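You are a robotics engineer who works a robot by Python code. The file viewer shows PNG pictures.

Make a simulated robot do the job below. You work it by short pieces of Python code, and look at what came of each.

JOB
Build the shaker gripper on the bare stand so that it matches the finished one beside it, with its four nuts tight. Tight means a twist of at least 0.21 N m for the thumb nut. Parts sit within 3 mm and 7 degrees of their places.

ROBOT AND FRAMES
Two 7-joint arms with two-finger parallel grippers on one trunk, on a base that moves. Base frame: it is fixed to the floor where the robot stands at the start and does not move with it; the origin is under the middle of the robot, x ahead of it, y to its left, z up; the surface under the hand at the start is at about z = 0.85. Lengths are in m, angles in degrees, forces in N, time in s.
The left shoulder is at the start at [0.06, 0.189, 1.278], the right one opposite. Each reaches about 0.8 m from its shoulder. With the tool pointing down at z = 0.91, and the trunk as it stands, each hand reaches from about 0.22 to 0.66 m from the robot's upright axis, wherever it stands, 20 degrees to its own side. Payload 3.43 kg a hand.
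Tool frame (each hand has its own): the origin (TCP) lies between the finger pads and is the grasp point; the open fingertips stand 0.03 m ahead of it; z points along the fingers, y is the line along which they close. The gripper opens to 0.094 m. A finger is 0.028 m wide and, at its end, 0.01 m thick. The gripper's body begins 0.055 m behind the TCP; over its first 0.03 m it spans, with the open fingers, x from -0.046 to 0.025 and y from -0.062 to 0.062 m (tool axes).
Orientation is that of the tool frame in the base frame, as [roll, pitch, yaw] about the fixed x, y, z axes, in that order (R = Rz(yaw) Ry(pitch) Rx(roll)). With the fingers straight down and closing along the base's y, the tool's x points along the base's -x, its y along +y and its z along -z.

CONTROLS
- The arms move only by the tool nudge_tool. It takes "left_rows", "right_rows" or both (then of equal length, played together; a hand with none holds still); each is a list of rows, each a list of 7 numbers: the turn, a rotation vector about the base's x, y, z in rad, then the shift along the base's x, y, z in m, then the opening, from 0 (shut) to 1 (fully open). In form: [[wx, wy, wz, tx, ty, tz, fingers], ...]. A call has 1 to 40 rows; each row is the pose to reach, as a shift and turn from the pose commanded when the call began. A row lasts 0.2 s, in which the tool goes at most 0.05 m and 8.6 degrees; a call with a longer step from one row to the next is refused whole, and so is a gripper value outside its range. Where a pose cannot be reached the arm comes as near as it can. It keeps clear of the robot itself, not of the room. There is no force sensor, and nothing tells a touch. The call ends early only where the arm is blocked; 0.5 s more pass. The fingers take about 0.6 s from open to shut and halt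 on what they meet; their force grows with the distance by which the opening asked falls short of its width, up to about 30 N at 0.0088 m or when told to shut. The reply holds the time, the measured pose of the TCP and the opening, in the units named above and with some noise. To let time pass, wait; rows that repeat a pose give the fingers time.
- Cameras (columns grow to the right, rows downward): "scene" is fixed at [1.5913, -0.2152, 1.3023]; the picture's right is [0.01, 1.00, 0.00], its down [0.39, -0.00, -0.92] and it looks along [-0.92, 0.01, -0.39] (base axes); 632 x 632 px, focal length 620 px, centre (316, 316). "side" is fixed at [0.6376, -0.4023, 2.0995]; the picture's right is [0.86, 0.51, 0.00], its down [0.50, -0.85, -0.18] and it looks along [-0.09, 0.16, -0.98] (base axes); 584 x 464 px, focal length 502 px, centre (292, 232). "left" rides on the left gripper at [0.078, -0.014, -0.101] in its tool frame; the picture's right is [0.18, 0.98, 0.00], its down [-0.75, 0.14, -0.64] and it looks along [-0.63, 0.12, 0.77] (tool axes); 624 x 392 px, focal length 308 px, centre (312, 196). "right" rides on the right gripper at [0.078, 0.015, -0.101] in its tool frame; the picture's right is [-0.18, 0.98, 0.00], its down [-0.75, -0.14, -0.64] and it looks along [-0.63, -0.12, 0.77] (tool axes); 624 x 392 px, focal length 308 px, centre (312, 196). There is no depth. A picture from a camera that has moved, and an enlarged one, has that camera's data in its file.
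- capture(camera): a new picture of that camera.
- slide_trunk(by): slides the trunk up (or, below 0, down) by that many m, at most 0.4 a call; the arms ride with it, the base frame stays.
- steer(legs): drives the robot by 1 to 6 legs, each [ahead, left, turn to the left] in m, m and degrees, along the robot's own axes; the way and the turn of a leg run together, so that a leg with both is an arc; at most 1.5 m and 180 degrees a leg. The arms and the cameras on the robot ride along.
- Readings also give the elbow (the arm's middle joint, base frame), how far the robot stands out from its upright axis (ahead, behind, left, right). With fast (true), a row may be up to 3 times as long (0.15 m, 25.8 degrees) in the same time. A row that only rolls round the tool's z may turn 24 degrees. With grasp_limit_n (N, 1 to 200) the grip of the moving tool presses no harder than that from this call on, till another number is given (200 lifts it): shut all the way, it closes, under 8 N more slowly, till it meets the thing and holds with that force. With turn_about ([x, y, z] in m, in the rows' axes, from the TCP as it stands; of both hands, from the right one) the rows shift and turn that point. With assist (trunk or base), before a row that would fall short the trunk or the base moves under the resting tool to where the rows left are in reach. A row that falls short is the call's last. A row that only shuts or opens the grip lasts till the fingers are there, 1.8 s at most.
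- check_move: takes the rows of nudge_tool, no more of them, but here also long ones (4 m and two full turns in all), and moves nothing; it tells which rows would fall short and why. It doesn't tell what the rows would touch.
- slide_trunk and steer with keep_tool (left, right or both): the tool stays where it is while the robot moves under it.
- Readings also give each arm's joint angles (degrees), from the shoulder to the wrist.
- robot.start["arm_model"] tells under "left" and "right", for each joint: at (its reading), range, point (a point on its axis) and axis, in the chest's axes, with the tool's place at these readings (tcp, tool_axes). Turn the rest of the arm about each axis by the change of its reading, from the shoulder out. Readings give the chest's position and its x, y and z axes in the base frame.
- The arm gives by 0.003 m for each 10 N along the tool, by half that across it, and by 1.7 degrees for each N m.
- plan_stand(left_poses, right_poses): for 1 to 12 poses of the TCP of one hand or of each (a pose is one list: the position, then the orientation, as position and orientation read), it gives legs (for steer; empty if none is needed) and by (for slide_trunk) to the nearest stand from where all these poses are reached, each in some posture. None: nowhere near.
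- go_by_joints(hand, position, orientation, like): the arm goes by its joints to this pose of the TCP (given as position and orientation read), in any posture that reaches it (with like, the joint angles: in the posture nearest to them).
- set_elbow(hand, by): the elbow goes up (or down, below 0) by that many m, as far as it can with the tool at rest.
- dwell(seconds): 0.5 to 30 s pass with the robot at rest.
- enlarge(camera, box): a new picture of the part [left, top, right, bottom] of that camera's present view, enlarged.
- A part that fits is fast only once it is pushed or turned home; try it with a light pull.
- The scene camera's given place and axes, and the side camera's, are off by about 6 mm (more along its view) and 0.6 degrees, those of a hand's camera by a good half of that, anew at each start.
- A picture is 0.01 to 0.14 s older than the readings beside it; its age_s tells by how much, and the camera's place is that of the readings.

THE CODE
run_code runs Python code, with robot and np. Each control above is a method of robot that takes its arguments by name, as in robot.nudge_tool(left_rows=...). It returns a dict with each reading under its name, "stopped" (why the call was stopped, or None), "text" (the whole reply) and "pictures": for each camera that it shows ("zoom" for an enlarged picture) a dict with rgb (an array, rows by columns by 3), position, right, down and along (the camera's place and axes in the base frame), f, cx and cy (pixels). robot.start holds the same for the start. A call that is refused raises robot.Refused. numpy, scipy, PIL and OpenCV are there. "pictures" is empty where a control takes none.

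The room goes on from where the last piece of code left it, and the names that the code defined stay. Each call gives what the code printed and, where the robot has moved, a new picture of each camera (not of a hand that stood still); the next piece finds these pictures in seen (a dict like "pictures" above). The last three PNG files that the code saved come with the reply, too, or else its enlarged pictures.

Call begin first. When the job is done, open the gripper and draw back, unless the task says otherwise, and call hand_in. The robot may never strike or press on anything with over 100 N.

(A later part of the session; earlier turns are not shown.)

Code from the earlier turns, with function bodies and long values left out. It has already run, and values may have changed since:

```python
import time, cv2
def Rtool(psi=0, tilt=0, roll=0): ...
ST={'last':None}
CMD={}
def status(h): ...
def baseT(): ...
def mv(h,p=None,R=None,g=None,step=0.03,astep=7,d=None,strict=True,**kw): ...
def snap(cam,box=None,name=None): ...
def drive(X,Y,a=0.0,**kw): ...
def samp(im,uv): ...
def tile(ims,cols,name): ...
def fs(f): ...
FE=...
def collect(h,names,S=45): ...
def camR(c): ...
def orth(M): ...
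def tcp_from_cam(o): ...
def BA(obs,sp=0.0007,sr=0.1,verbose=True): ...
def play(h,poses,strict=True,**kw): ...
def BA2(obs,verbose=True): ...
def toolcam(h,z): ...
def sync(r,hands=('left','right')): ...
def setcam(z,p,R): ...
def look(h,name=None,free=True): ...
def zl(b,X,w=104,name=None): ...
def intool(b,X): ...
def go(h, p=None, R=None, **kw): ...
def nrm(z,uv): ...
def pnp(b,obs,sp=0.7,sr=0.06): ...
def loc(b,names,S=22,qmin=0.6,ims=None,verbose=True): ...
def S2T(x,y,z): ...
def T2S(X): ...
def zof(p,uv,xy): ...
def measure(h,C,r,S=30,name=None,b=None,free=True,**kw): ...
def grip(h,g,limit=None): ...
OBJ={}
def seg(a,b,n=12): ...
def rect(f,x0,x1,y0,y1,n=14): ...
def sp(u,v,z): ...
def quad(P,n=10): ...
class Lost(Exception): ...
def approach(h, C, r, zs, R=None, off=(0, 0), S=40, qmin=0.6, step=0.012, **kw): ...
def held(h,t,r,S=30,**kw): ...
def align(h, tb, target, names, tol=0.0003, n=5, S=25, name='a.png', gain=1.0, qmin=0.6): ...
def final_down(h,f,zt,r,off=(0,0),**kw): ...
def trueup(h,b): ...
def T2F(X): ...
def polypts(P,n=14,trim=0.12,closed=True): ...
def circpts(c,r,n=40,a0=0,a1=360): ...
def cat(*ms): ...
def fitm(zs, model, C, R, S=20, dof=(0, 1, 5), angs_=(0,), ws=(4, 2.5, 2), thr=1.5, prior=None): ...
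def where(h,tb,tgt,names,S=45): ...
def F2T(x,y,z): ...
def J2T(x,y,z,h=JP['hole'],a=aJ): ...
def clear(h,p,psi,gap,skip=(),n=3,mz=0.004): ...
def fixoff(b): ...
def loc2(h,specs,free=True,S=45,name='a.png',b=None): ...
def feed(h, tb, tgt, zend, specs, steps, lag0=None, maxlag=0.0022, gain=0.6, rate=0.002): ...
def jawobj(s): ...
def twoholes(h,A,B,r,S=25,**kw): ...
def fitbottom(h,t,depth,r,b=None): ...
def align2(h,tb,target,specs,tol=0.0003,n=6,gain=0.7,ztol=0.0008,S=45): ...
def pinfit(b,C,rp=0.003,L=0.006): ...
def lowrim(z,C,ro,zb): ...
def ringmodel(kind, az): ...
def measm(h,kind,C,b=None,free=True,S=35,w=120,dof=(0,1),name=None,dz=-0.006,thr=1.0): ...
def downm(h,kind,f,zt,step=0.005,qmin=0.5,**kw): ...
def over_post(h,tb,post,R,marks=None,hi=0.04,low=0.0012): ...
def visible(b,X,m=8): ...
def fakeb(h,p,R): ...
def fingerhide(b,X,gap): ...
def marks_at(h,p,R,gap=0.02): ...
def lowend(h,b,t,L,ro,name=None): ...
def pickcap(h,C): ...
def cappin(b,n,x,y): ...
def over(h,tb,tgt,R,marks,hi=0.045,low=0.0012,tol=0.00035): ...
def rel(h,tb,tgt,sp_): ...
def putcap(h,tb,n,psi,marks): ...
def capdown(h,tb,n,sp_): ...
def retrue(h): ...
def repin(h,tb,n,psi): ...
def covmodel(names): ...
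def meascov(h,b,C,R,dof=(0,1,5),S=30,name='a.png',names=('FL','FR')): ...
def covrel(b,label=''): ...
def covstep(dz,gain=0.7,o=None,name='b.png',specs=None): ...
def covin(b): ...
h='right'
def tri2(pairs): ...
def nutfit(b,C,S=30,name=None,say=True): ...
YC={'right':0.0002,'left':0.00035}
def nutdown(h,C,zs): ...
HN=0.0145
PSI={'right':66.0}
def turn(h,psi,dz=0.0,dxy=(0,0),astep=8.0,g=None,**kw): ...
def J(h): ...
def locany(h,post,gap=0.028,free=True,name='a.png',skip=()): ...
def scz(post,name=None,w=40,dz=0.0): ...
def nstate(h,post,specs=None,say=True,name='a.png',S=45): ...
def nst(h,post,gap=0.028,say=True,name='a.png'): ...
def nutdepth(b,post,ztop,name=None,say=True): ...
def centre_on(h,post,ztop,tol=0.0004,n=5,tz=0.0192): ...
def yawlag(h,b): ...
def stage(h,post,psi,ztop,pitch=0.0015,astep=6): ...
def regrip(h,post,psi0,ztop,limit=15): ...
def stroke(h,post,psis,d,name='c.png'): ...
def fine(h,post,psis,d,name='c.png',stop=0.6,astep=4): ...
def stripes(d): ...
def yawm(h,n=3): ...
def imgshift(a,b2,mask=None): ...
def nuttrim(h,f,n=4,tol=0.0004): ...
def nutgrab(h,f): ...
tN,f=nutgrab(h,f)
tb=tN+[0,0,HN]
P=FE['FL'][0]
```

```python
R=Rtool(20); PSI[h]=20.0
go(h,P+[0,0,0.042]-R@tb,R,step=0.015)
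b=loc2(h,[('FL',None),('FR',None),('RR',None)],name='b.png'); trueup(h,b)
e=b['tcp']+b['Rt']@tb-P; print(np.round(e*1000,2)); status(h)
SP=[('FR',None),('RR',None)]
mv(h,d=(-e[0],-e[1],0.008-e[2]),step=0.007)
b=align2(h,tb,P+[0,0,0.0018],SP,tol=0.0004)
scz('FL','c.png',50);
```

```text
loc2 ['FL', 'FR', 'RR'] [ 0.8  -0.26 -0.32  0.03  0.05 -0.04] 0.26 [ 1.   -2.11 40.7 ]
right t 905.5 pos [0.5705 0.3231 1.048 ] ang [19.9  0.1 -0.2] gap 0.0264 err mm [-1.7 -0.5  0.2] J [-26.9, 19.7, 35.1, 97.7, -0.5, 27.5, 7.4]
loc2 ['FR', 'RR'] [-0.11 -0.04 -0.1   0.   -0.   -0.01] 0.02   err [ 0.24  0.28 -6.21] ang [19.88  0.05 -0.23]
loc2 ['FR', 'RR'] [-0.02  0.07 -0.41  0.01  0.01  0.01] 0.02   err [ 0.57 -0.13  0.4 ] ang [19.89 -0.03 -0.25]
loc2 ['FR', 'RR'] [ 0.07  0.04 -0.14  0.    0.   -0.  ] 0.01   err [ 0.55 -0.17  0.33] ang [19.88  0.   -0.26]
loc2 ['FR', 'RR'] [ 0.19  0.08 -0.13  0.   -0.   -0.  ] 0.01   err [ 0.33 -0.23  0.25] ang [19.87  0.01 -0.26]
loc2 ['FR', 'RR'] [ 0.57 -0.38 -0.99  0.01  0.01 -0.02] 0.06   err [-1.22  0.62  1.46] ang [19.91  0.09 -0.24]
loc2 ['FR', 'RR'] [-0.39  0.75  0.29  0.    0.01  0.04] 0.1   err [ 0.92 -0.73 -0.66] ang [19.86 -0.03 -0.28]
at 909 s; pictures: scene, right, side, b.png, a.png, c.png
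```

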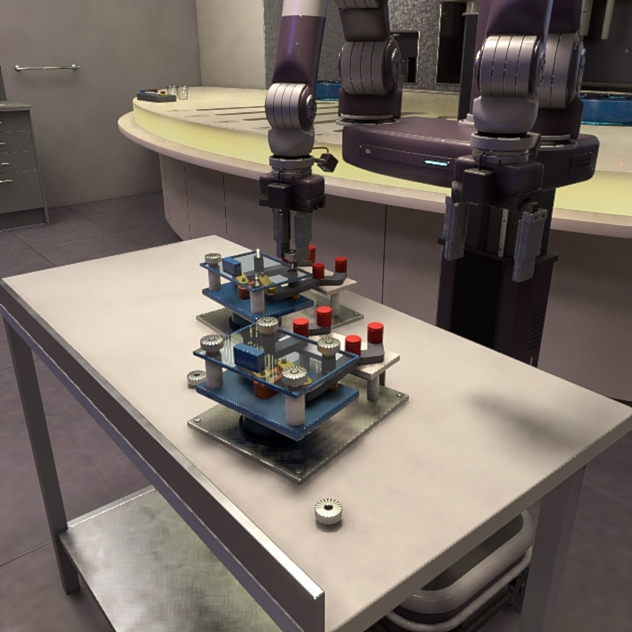

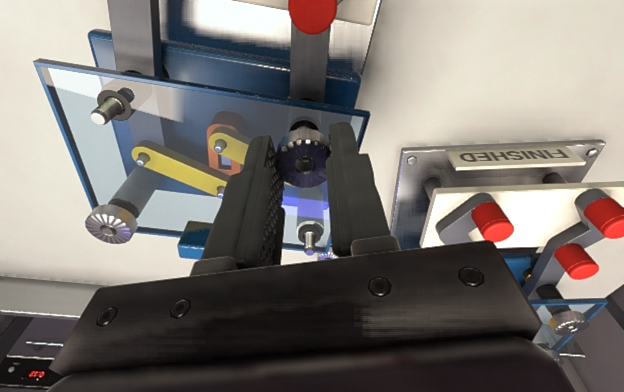

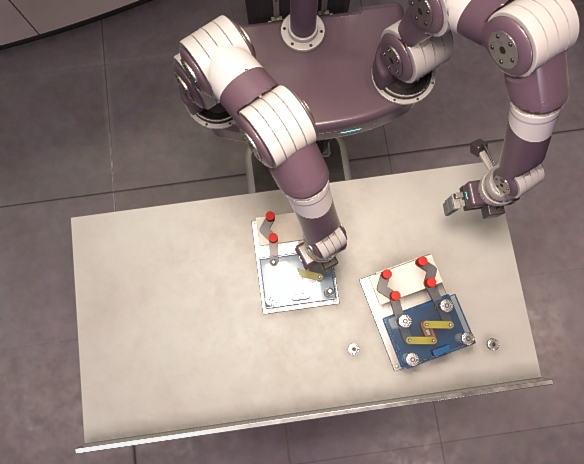

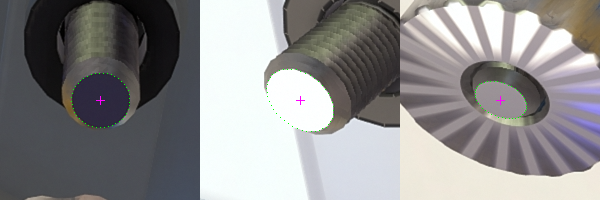

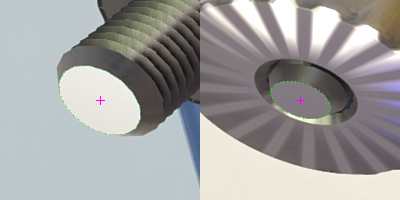

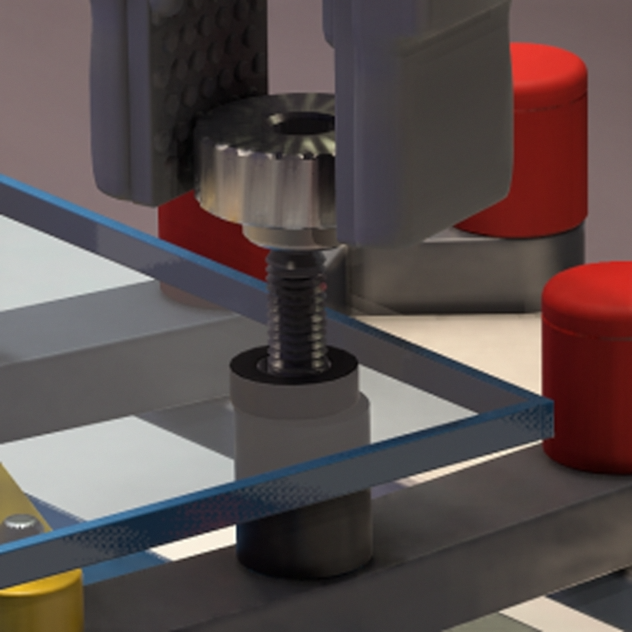

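```python
def settle(h,post,specs,zt=1.5,tol=0.6,n=8):
    for i in range(n):
        b,e,lag=nstate(h,post,specs)
        if np.hypot(e[0],e[1])<tol: return b,e,lag
        mv(h,d=(-0.5e-3*e[0],-0.5e-3*e[1],0.5e-3*(zt-e[2])),step=0.002)
    raise Lost('no settle')
def slide(h,post,specs,e,lag0):
    for i in range(14):
        dz=-1.5 if e[2]>-9.5 else -1.0
        z0=e[2]
        mv(h,d=(-0.5e-3*e[0],-0.5e-3*e[1],dz*1e-3),step=0.001)
        b,e,lag=nstate(h,post,specs)
        if lag[2]-lag0>1.5 and z0-e[2]<0.5: break
        if e[2]<-13: break
    return b,e,lag
b,e,lag0=settle(h,'FL',SP)
b,e,lag=slide(h,'FL',SP,e,lag0[2])
d=nutdepth(b,'FL',(b['tcp']+b['Rt']@tN)[2],name='c.png')
scz('FL','b.png',40,dz=-0.005);
```

```text
bottom-tip [-0.93  0.75  2.5 ] true-cmd [-0.94  0.28 -0.75] ang [19.85 -0.03 -0.27] J7 8.1 ['FR', 'RR']
bottom-tip [-0.57 -0.01  2.71] true-cmd [-1.09 -0.17 -0.04] ang [19.87  0.07 -0.2 ] J7 8.0 ['FR', 'RR']
bottom-tip [-0.2  -0.18  1.42] true-cmd [-1.   -0.27  0.17] ang [19.89  0.02 -0.3 ] J7 8.0 ['FR', 'RR']
bottom-tip [ 0.24 -0.14  0.12] true-cmd [-0.66 -0.36  0.37] ang [19.88  0.05 -0.24] J7 7.9 ['FR', 'RR']
bottom-tip [-0.19 -0.27 -2.16] true-cmd [-0.99 -0.55 -0.41] ang [19.88  0.07 -0.27] J7 8.0 ['FR', 'RR']
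bottom-tip [-0.26  0.38 -2.96] true-cmd [-1.14 -0.01  0.29] ang [19.9   0.03 -0.29] J7 8.1 ['FR', 'RR']
bottom-tip [ 0.12  0.38 -4.1 ] true-cmd [-0.86  0.17  0.65] ang [19.86 -0.02 -0.27] J7 8.1 ['FR', 'RR']
bottom-tip [ 0.61  0.03 -5.85] true-cmd [-0.32  0.02  0.4 ] ang [19.89  0.   -0.28] J7 8.0 ['FR', 'RR']
bottom-tip [-0.1  -0.75 -7.81] true-cmd [-0.77 -0.77 -0.06] ang [19.89  0.09 -0.28] J7 7.9 ['FR', 'RR']
bottom-tip [ 0.43 -0.69 -9.82] true-cmd [-0.27 -1.07 -0.57] ang [19.89  0.04 -0.28] J7 7.9 ['FR', 'RR']
bottom-tip [ -0.17   0.12 -10.58] true-cmd [-0.66 -0.63 -0.33] ang [19.9   0.06 -0.26] J7 8.1 ['FR', 'RR']
bottom-tip [ -0.04  -0.17 -11.86] true-cmd [-0.57 -0.83 -0.61] ang [19.88 -0.02 -0.26] J7 8.0 ['FR', 'RR']
bottom-tip [ -0.02  -0.22 -11.89] true-cmd [-0.57 -0.96  0.36] ang [19.9  -0.03 -0.27] J7 8.0 ['FR', 'RR']
bottom-tip [ -0.01  -0.25 -11.96] true-cmd [-0.57 -1.1   1.29] ang [19.9  -0.03 -0.27] J7 8.0 ['FR', 'RR']
bottom-tip [  0.01  -0.31 -12.14] true-cmd [-0.58 -1.25  2.11] ang [19.9  -0.01 -0.35] J7 8.2 ['FR', 'RR']
nut top - tip 2.33 q 0.92 1.00 r 5.18 2.97 tool [ 0.45  0.11 19.26]
at 918 s; pictures: scene, right, side, a.png, c.png, b.png
```

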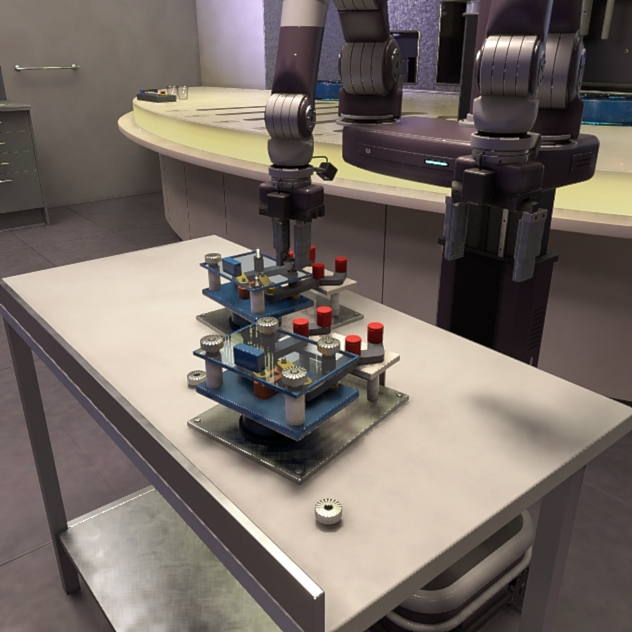

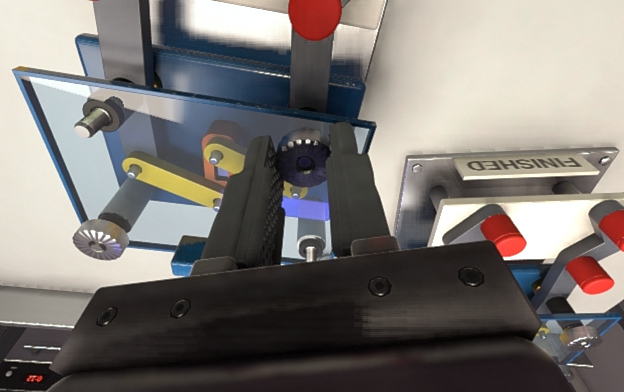

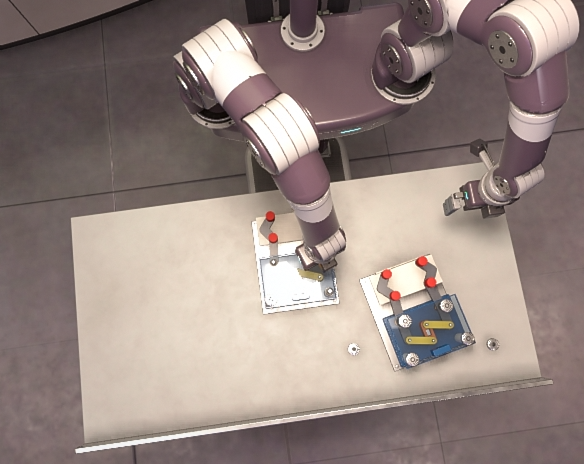

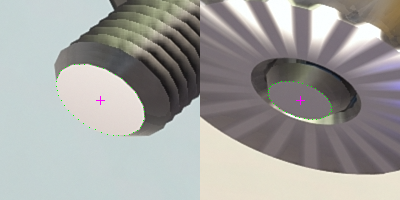

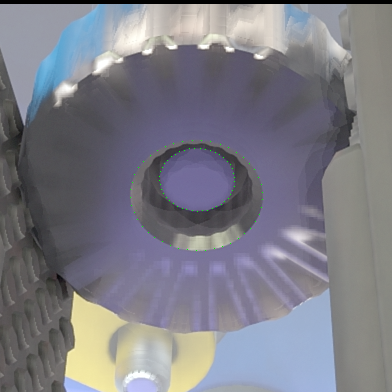

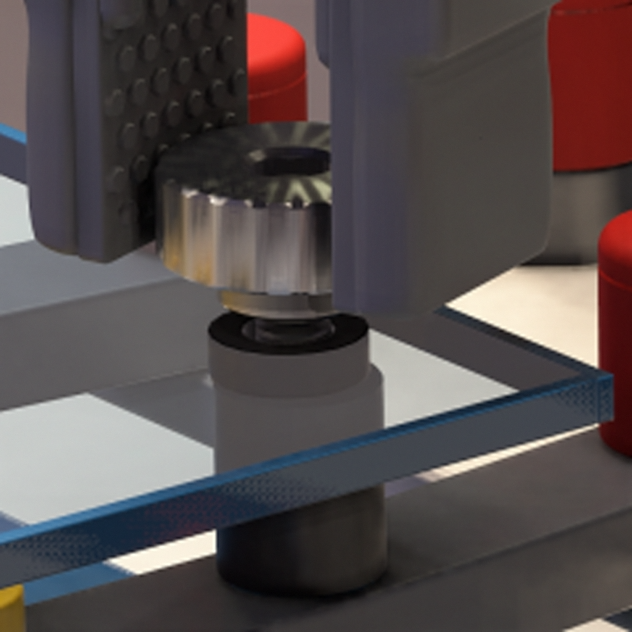

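```python
mv(h,d=(0,0,0.0003))
ims=[]
for psi in (-30,-80,-132):
    d=stage(h,'FL',psi,d['top'],pitch=0.0); ims.append(d['im'])
mv(h,d=(0,0,0.0035),step=0.001)
b=look(h,free=False); d=nutdepth(b,'FL',d['top']); ims.append(d['im']); print((b['tcp']-CMD[h][0])*1000)
tile(ims,2,'c.png'); scz('FL','b.png',40,dz=-0.005);
```

```text
psi -30 over 2.16 q 1.00 1.00 tool [ 0.1   0.04 19.56] yawlag -0.08 zlag 1.94 J7 57.4 gap 0.0266
psi -80 over 1.98 q 1.00 1.00 tool [-0.17 -0.02 19.85] yawlag 0.32 zlag 2.05 J7 106.6 gap 0.0266
psi -132 over 1.74 q 0.98 1.00 tool [-0.33 -0.02 19.99] yawlag 0.32 zlag 1.94 J7 159.0 gap 0.0266
nut top - tip 1.75 q 0.98 0.99 r 5.21 2.99 tool [-0.14  0.02 19.69]
[-1.1098 -0.8575 -1.8375]
at 926 s; pictures: scene, right, side, c.png, b.png
```

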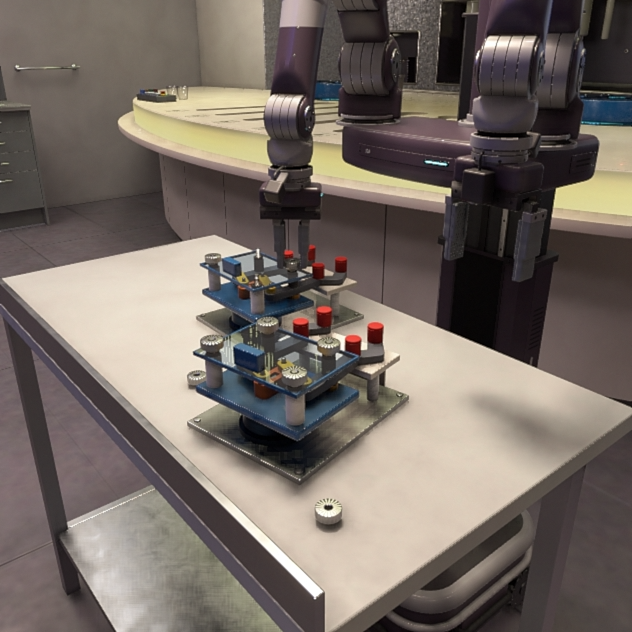

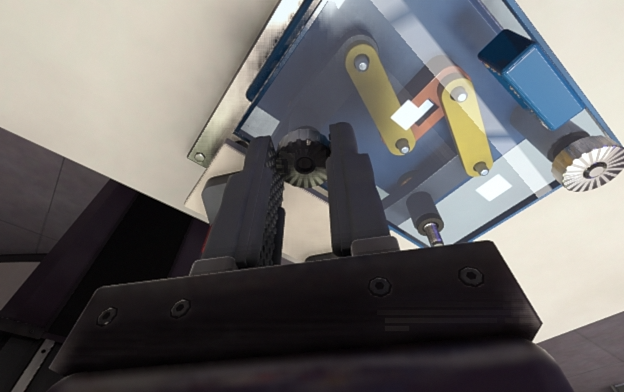

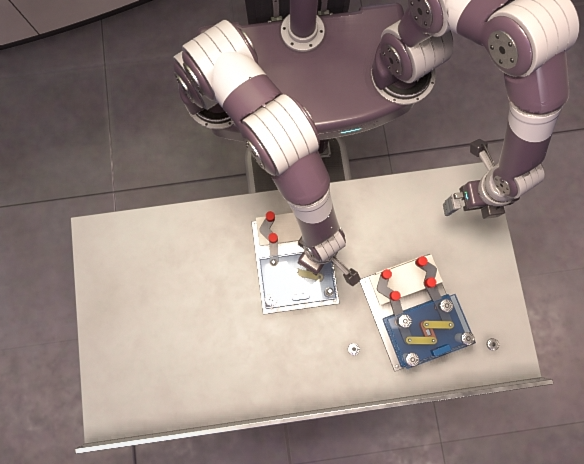

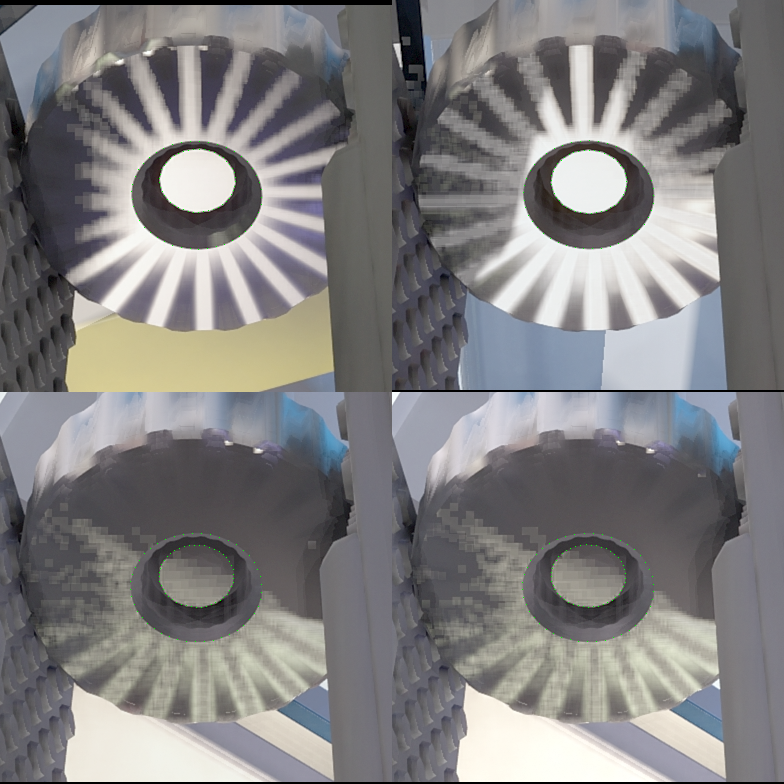

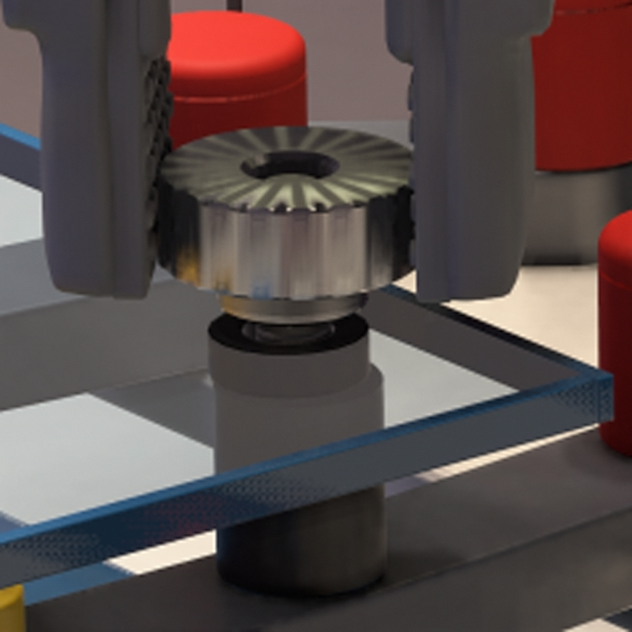

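```python
mv(h,d=(0,0,-0.0018),step=0.001)
for k in range(2):
    d=regrip(h,'FL',186,d['top'])
    d=stroke(h,'FL',(186,106,26,-54,-132),d,name='c.png' if k else 'a.png')
    if d['stalled']: break
scz('FL','b.png',40,dz=-0.005);
```

```text
gap 0.0385
   centre [-0.79  0.7   1.15] over 1.77 q 0.96 1.00
   centre [-0.75 -0.11  0.24] over 1.77 q 0.97 1.00
   centre [-0.59 -0.16  0.29] over 1.77 q 0.99 0.99
   centre [ 0.26  0.72 -0.36] over 1.76 q 0.98 1.00
gap 0.0273
psi 186 over 1.75 q 1.00 1.00 tool [ 0.88  0.19 18.49] yawlag -0.01 zlag -0.06 J7 -158.0 gap 0.0273
psi 106 over 1.53 q 0.97 1.00 tool [ 0.74  0.09 18.69] yawlag -0.11 zlag 0.20 J7 -78.3 gap 0.0273
psi 26 over 1.28 q 0.84 1.00 tool [ 0.38  0.02 19.04] yawlag -0.07 zlag 0.58 J7 1.0 gap 0.0273
psi -54 over 0.97 q 1.00 1.00 tool [ 0.31  0.15 18.48] yawlag 0.02 zlag -0.02 J7 81.5 gap 0.0273
psi -132 over 0.67 q 0.93 0.92 tool [-0.03  0.15 18.88] yawlag 0.04 zlag 0.35 J7 160.3 gap 0.0273
gap 0.038
   centre [ 0.77  0.38 -1.22] over 0.64 q 0.96 0.93
   centre [-0.04 -0.18 -1.29] over 0.65 q 0.90 0.92
   centre [ 0.13 -0.71  0.6 ] over 0.65 q 0.90 0.96
   centre [ 0.78  0.46 -0.2 ] over 0.66 q 0.93 0.97
gap 0.027
psi 186 over 0.65 q 0.93 0.96 tool [ 0.32  0.2  19.19] yawlag -0.20 zlag -0.69 J7 -158.3 gap 0.0270
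psi 106 over 0.45 q 0.94 1.00 tool [ 0.53  0.06 19.75] yawlag 0.17 zlag -0.05 J7 -78.3 gap 0.0268
psi 26 over 0.24 q 0.82 1.00 tool [ 0.49  0.05 19.79] yawlag -0.26 zlag 0.06 J7 1.2 gap 0.0268
psi -54 over -0.11 q 1.00 1.00 tool [ 0.66  0.14 19.36] yawlag -0.01 zlag -0.45 J7 82.4 gap 0.0268
psi -132 over -0.41 q 0.61 0.81 tool [ 0.27  0.12 19.71] yawlag -0.21 zlag -0.13 J7 160.3 gap 0.0268
at 972 s; pictures: scene, side, a.png, c.png, b.png
```

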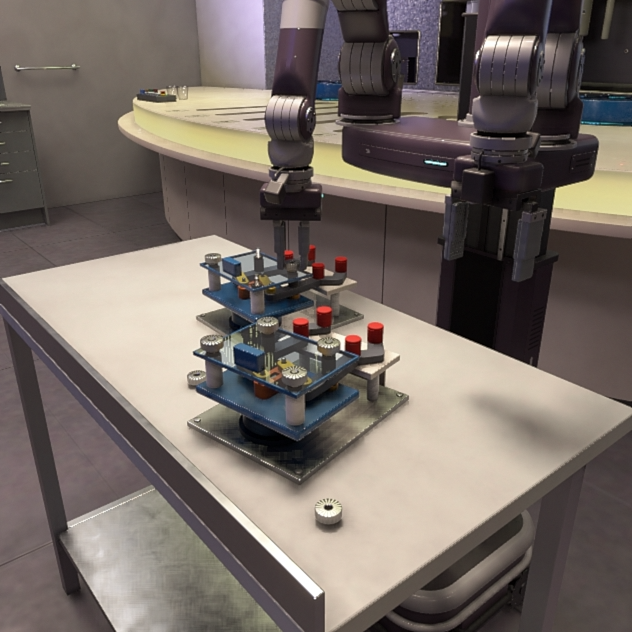

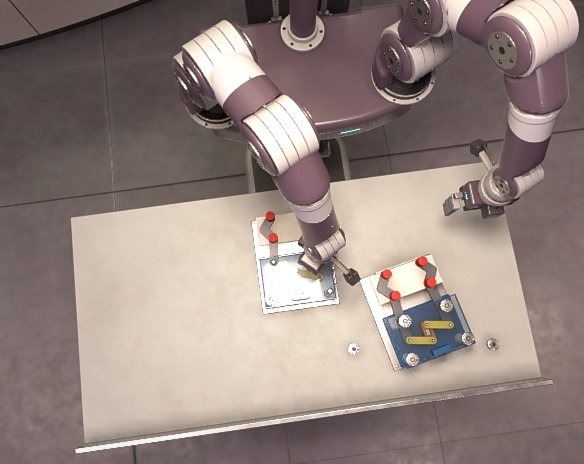

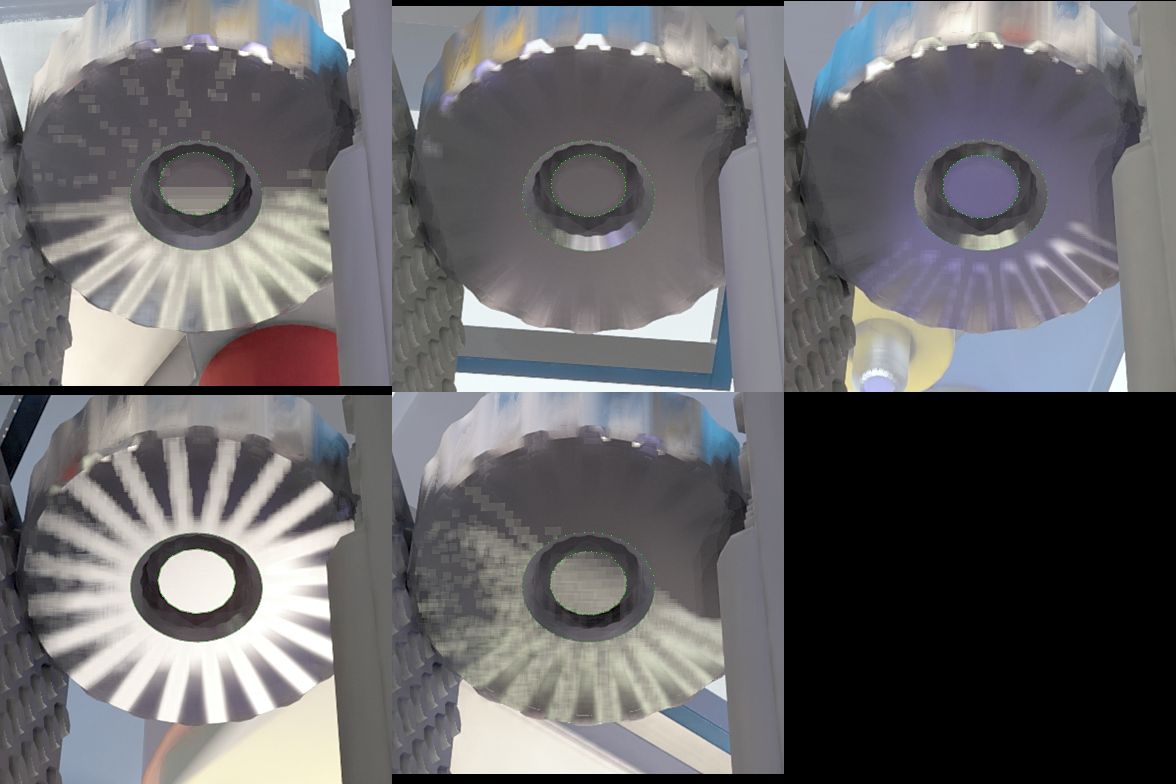

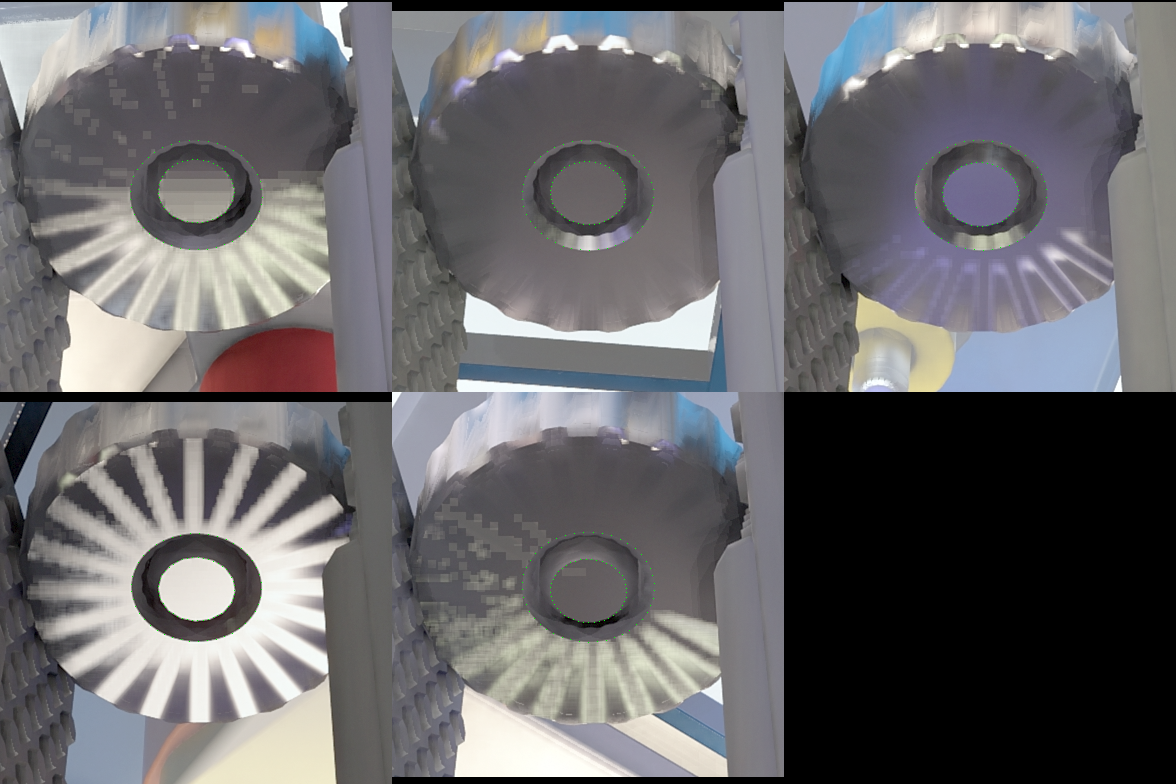

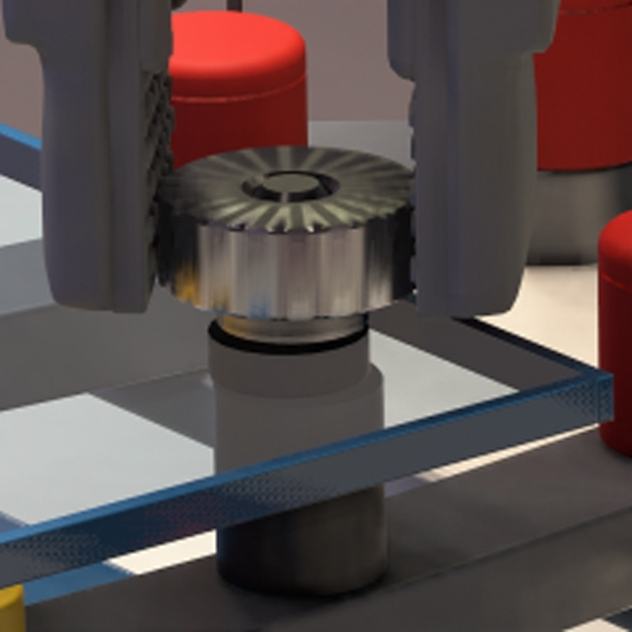

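```python
def fine2(h,post,psis,d,name='c.png',stop=0.75,astep=4,pitch=0.00125):
    ims=[]; hi=0
    for psi in psis:
        turn(h,psi,dz=-pitch*(PSI[h]-psi)/360,astep=astep)
        b=look(h,free=False); d=nutdepth(b,post,d['top'],say=False); k=stripes(d); yl=yawlag(h,b)
        print('psi %.0f over %.2f q %.2f %.2f tool %s yawlag %.2f zlag %.2f stripes %.1f (%.0f) gap %.4f'%(psi,d['over'],*d['q'],np.round(d['t']*1000,2),yl,(b['tcp']-CMD[h][0])[2]*1000,*k,ST['last'][h+'_finger_gap']))
        ims.append(d['im']); d['yl']=yl
        if yl>stop: break
    tile([cv2.resize(i,(235,235)) for i in ims],5,name); return d
def springback(h,post,d):
    y1=yawlag(h,look(h,free=False)); j1=J(h)[6]
    grip(h,0.41,limit=200)
    b=look(h,free=False); y2=yawlag(h,b); j2=J(h)[6]
    print(post,'lag loaded %.2f free %.2f spring-back %.2f deg (J7 %.1f) -> %.2f N m'%(y1,y2,y1-y2,j2-j1,(y1-y2)/1.7))
    return nutdepth(b,post,d['top'])
d=regrip(h,'FL',186,d['top'],limit=200)
d=fine2(h,'FL',[186,140,100,70,40,20,0,-20,-40,-55,-70,-85,-100,-115,-132],d)
scz('FL','b.png',40,dz=-0.005);
```

```text
gap 0.0386
   centre [-0.01  1.08  1.46] over -0.49 q 0.87 0.90
   centre [0.26 0.29 0.69] over -0.47 q 0.87 0.94
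gap 0.0266
psi 186 over -0.22 q 0.66 0.97 tool [ 0.48  0.1  18.73] yawlag -0.07 zlag 0.10 stripes 13.7 (11) gap 0.0266
psi 140 over -0.58 q 0.84 0.83 tool [ 0.7   0.14 18.65] yawlag 0.17 zlag -0.18 stripes 4.2 (1) gap 0.0266
psi 100 over -0.70 q 0.76 0.63 tool [ 0.79  0.15 18.48] yawlag 0.23 zlag -0.33 stripes 4.6 (2) gap 0.0266
psi 70 over -1.00 q 0.71 0.66 tool [ 0.13 -0.02 19.49] yawlag 0.06 zlag 0.49 stripes 4.1 (1) gap 0.0266
psi 40 over -0.77 q 0.72 0.76 tool [ 1.07  0.28 17.9 ] yawlag -0.05 zlag -0.78 stripes 11.9 (0) gap 0.0266
psi 20 over -0.94 q 0.94 0.92 tool [ 0.93  0.22 18.22] yawlag 0.19 zlag -0.54 stripes 11.5 (0) gap 0.0266
psi 0 over -1.01 q 0.93 0.93 tool [ 1.08  0.24 18.01] yawlag 0.26 zlag -0.76 stripes 11.9 (1) gap 0.0266
psi -20 over -1.06 q 1.00 1.00 tool [ 1.07  0.24 18.02] yawlag 0.26 zlag -0.73 stripes 13.6 (13) gap 0.0266
psi -40 over -1.13 q 1.00 1.00 tool [ 0.82  0.18 18.34] yawlag 0.28 zlag -0.41 stripes 13.6 (34) gap 0.0266
psi -55 over -1.17 q 1.00 1.00 tool [ 0.69  0.17 18.47] yawlag 0.17 zlag -0.26 stripes 13.8 (40) gap 0.0266
psi -70 over -1.21 q 1.00 1.00 tool [ 0.7   0.17 18.42] yawlag 0.36 zlag -0.30 stripes 13.8 (32) gap 0.0266
psi -85 over -1.28 q 1.00 1.00 tool [ 0.5   0.15 18.7 ] yawlag 0.38 zlag -0.04 stripes 14.0 (28) gap 0.0266
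psi -100 over -1.32 q 1.00 1.00 tool [ 0.9   0.24 18.07] yawlag 0.34 zlag -0.66 stripes 14.3 (16) gap 0.0266
psi -115 over -1.34 q 0.99 0.89 tool [ 0.77  0.23 18.21] yawlag 0.52 zlag -0.48 stripes 14.4 (7) gap 0.0267
psi -132 over -1.38 q 0.72 0.94 tool [ 0.23  0.17 18.63] yawlag 0.19 zlag -0.06 stripes 16.4 (6) gap 0.0267
at 1002 s; pictures: scene, side, c.png, b.png
```

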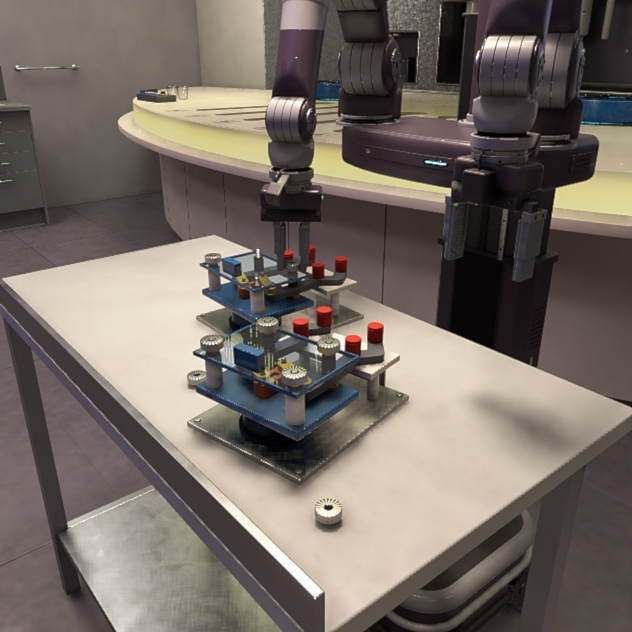

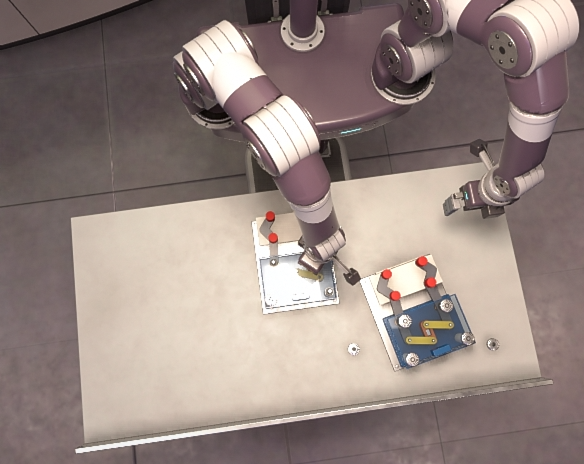

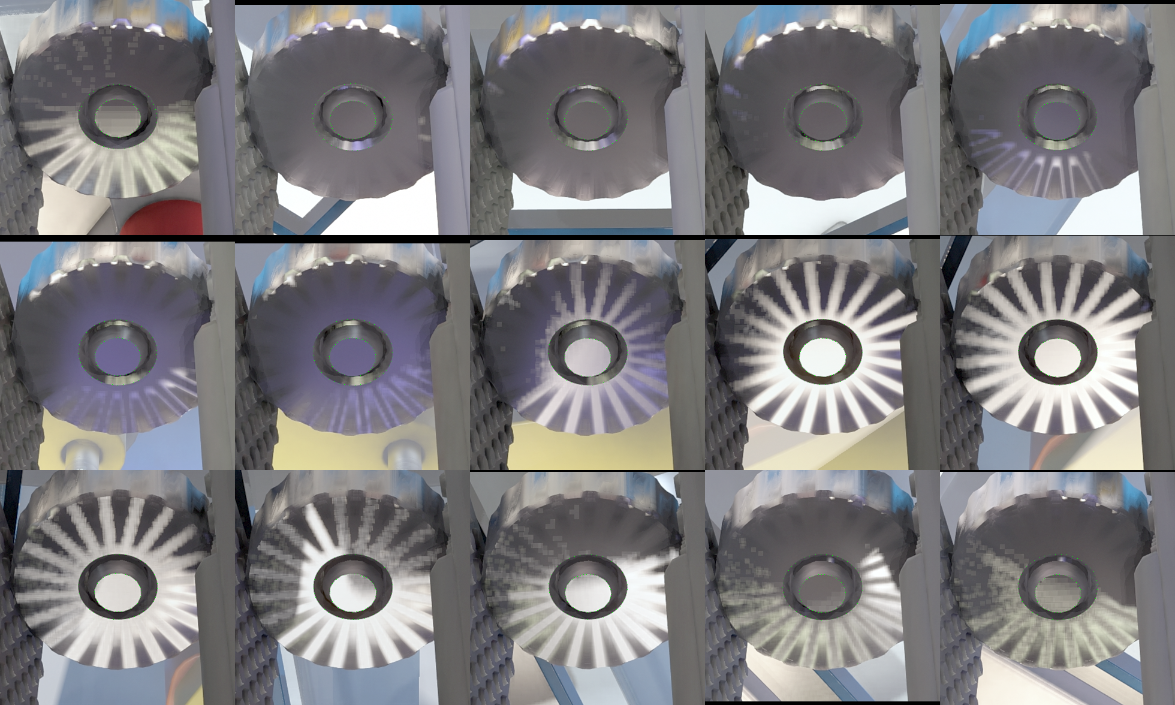

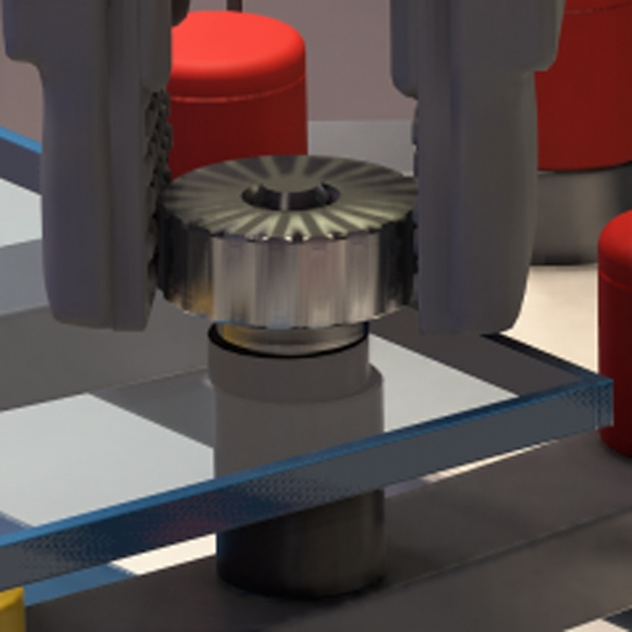

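```python
d=springback(h,'FL',d)
snap('scene',[190,215,330,355],'b.png');
```

```text
gap 0.0388
FL lag loaded 0.19 free 0.17 spring-back 0.02 deg (J7 0.2) -> 0.01 N m
nut top - tip -1.38 q 0.84 0.94 r 5.16 2.97 tool [ 0.01  0.95 17.84]
at 1003 s; pictures: scene, right, side, b.png
```

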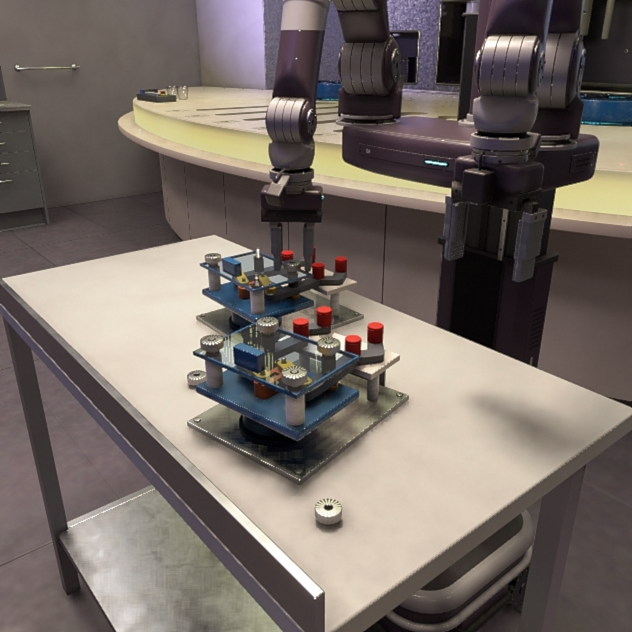

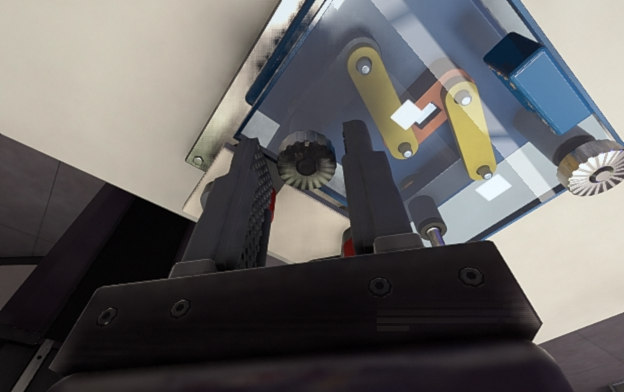

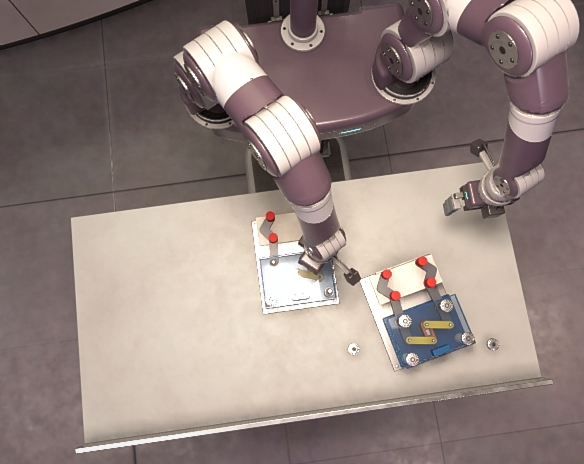

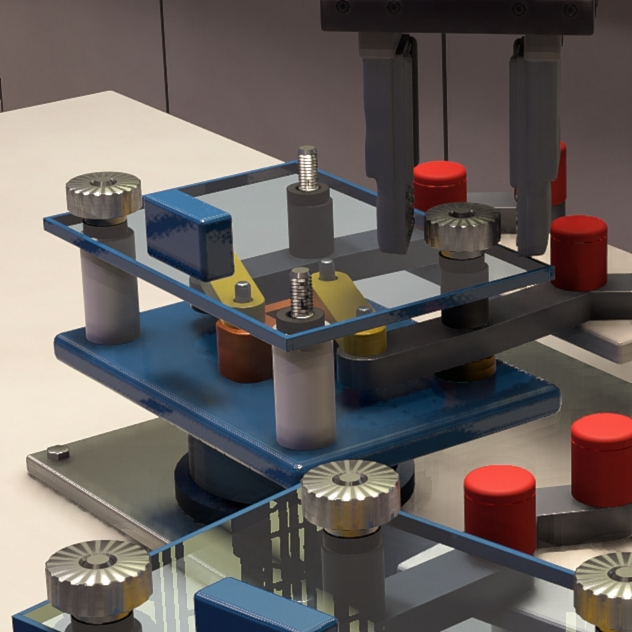

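```python
def fine3(h,post,psis,d,name='c.png',stop=0.8,astep=3,pitch=0.00125):
    ims=[]; Y=[]
    for psi in psis:
        turn(h,psi,dz=-pitch*(PSI[h]-psi)/360,astep=astep)
        b=look(h,free=False); d=nutdepth(b,post,d['top'],say=False); k=stripes(d); yl=yawlag(h,b); Y.append(yl)
        print('psi %.0f over %.3f q %.2f %.2f tool %s yawlag %.2f (mean4 %.2f) zlag %.2f stripes %.1f (%.0f) gap %.4f'%(psi,d['over'],*d['q'],np.round(d['t']*1000,2),yl,np.mean(Y[-4:]),(b['tcp']-CMD[h][0])[2]*1000,*k,ST['last'][h+'_finger_gap']))
        ims.append(d['im']); d['Y']=Y
        if len(Y)>3 and np.mean(Y[-3:])>stop: break
    tile([cv2.resize(i,(235,235)) for i in ims],5,name); return d
d=regrip(h,'FL',-18,d['top'],limit=200)
d=fine3(h,'FL',list(range(-18,-96,-7)),d)
scz('FL','b.png',40,dz=-0.005);
```

```text
gap 0.0388
   centre [-0.3   0.23 -1.05] over -1.37 q 1.00 1.00
   centre [-0.44  0.07 -0.64] over -1.37 q 1.00 1.00
gap 0.0268
psi -18 over -1.367 q 1.00 1.00 tool [-0.32  0.05 18.67] yawlag -0.06 (mean4 -0.06) zlag -0.73 stripes 10.6 (11) gap 0.0268
psi -25 over -1.365 q 1.00 1.00 tool [-0.32  0.13 18.35] yawlag 0.44 (mean4 0.19) zlag -1.03 stripes 17.2 (25) gap 0.0264
psi -32 over -1.376 q 1.00 1.00 tool [-0.06  0.08 18.71] yawlag 0.64 (mean4 0.34) zlag -0.66 stripes 2.5 (32) gap 0.0263
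psi -39 over -1.393 q 1.00 1.00 tool [-0.17  0.07 18.77] yawlag 0.58 (mean4 0.40) zlag -0.59 stripes 2.8 (40) gap 0.0263
psi -46 over -1.394 q 1.00 1.00 tool [ 0.06  0.16 18.29] yawlag 0.44 (mean4 0.52) zlag -1.04 stripes 3.5 (40) gap 0.0264
psi -53 over -1.430 q 1.00 1.00 tool [ 0.01  0.14 18.34] yawlag 0.56 (mean4 0.55) zlag -1.01 stripes 3.7 (45) gap 0.0264
psi -60 over -1.446 q 1.00 1.00 tool [-0.27  0.08 18.76] yawlag 0.66 (mean4 0.56) zlag -0.58 stripes 3.8 (40) gap 0.0264
psi -67 over -1.475 q 1.00 1.00 tool [-0.32  0.09 18.75] yawlag 0.49 (mean4 0.54) zlag -0.59 stripes 4.2 (39) gap 0.0264
psi -74 over -1.471 q 1.00 1.00 tool [-0.49  0.04 19.  ] yawlag 0.45 (mean4 0.54) zlag -0.31 stripes 4.5 (37) gap 0.0264
psi -81 over -1.492 q 1.00 1.00 tool [-0.32  0.09 18.71] yawlag 1.00 (mean4 0.65) zlag -0.59 stripes 4.7 (38) gap 0.0264
psi -88 over -1.530 q 1.00 1.00 tool [ 0.15  0.19 18.22] yawlag 0.65 (mean4 0.65) zlag -1.10 stripes 5.9 (33) gap 0.0265
psi -95 over -1.544 q 1.00 1.00 tool [-0.85  0.01 19.62] yawlag 0.73 (mean4 0.71) zlag 0.31 stripes 9.5 (22) gap 0.0265
at 1018 s; pictures: scene, right, side, c.png, b.png
```

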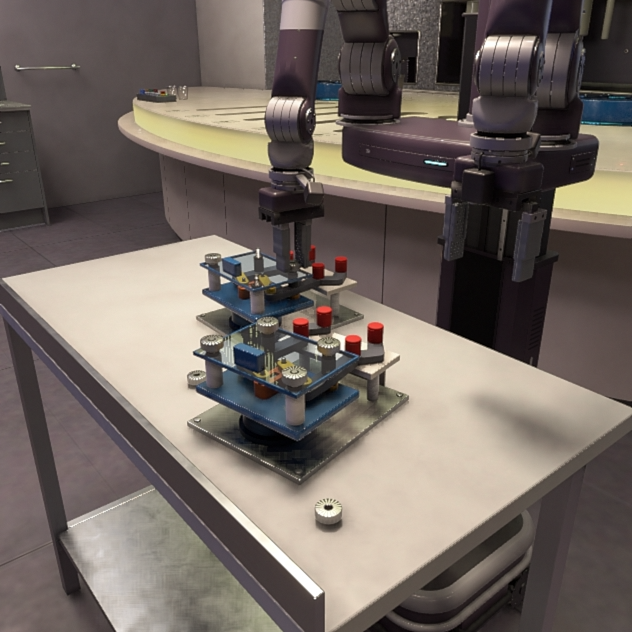

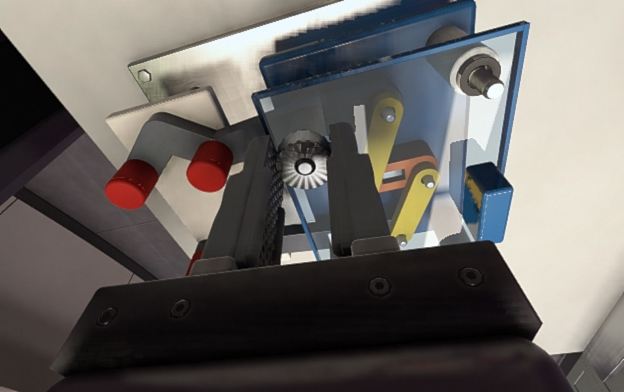

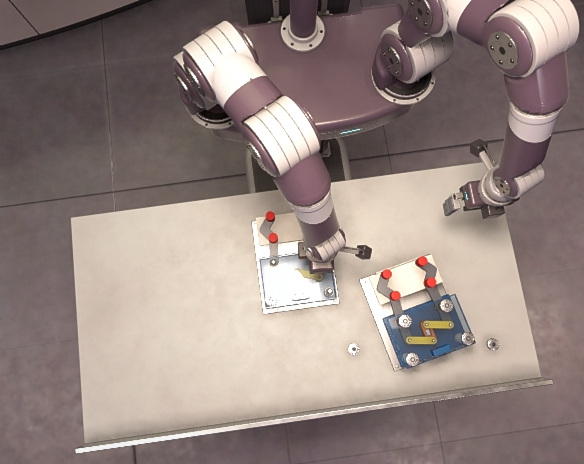

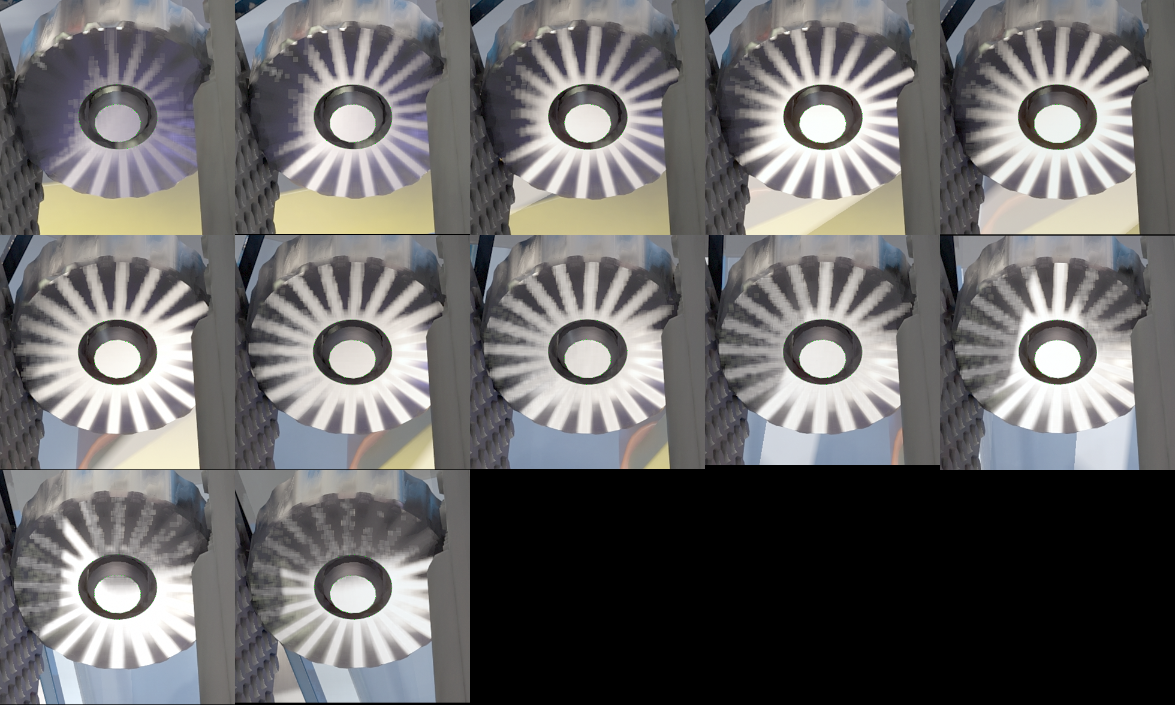

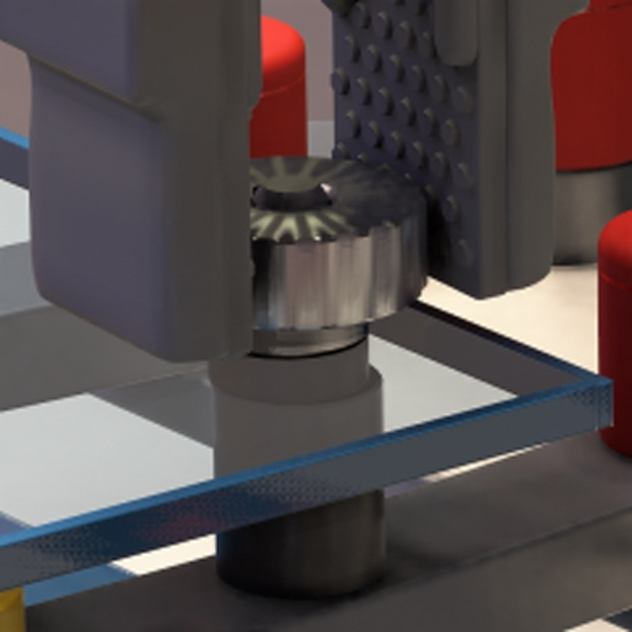

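```python
d=springback(h,'FL',d)
OVER={'RR':-1.28,'FL':d['over']}
mv(h,d=(0,0,0.03),step=0.006); mv(h,d=(0,0,0.045),step=0.015)
OBJ['nutFL']=([FE['FL'][0][:2]],0.014,0.974)
turn(h,0,astep=8)
go(h,np.array([0.50,0.05,1.07]),Rtool(0))
snap('scene',[190,215,330,355],'b.png');
print(baseT()); status('left')
```

```text
gap 0.0383
FL lag loaded 0.73 free 0.18 spring-back 0.55 deg (J7 0.3) -> 0.32 N m
nut top - tip -1.57 q 1.00 1.00 r 5.19 3.03 tool [-1.19  0.85 20.32]
[ 0.1876  0.3539 -0.2   ]
left t 1027.6 pos [0.5176 0.6624 1.0712] ang [-0.   0.1 -0.2] gap 0.0934 err mm [ 0.  -2.1  0.8] J [25.1, 4.9, 40.9, 110.0, 0.5, 24.1, -25.5]
at 1028 s; pictures: scene, right, side, b.png
```

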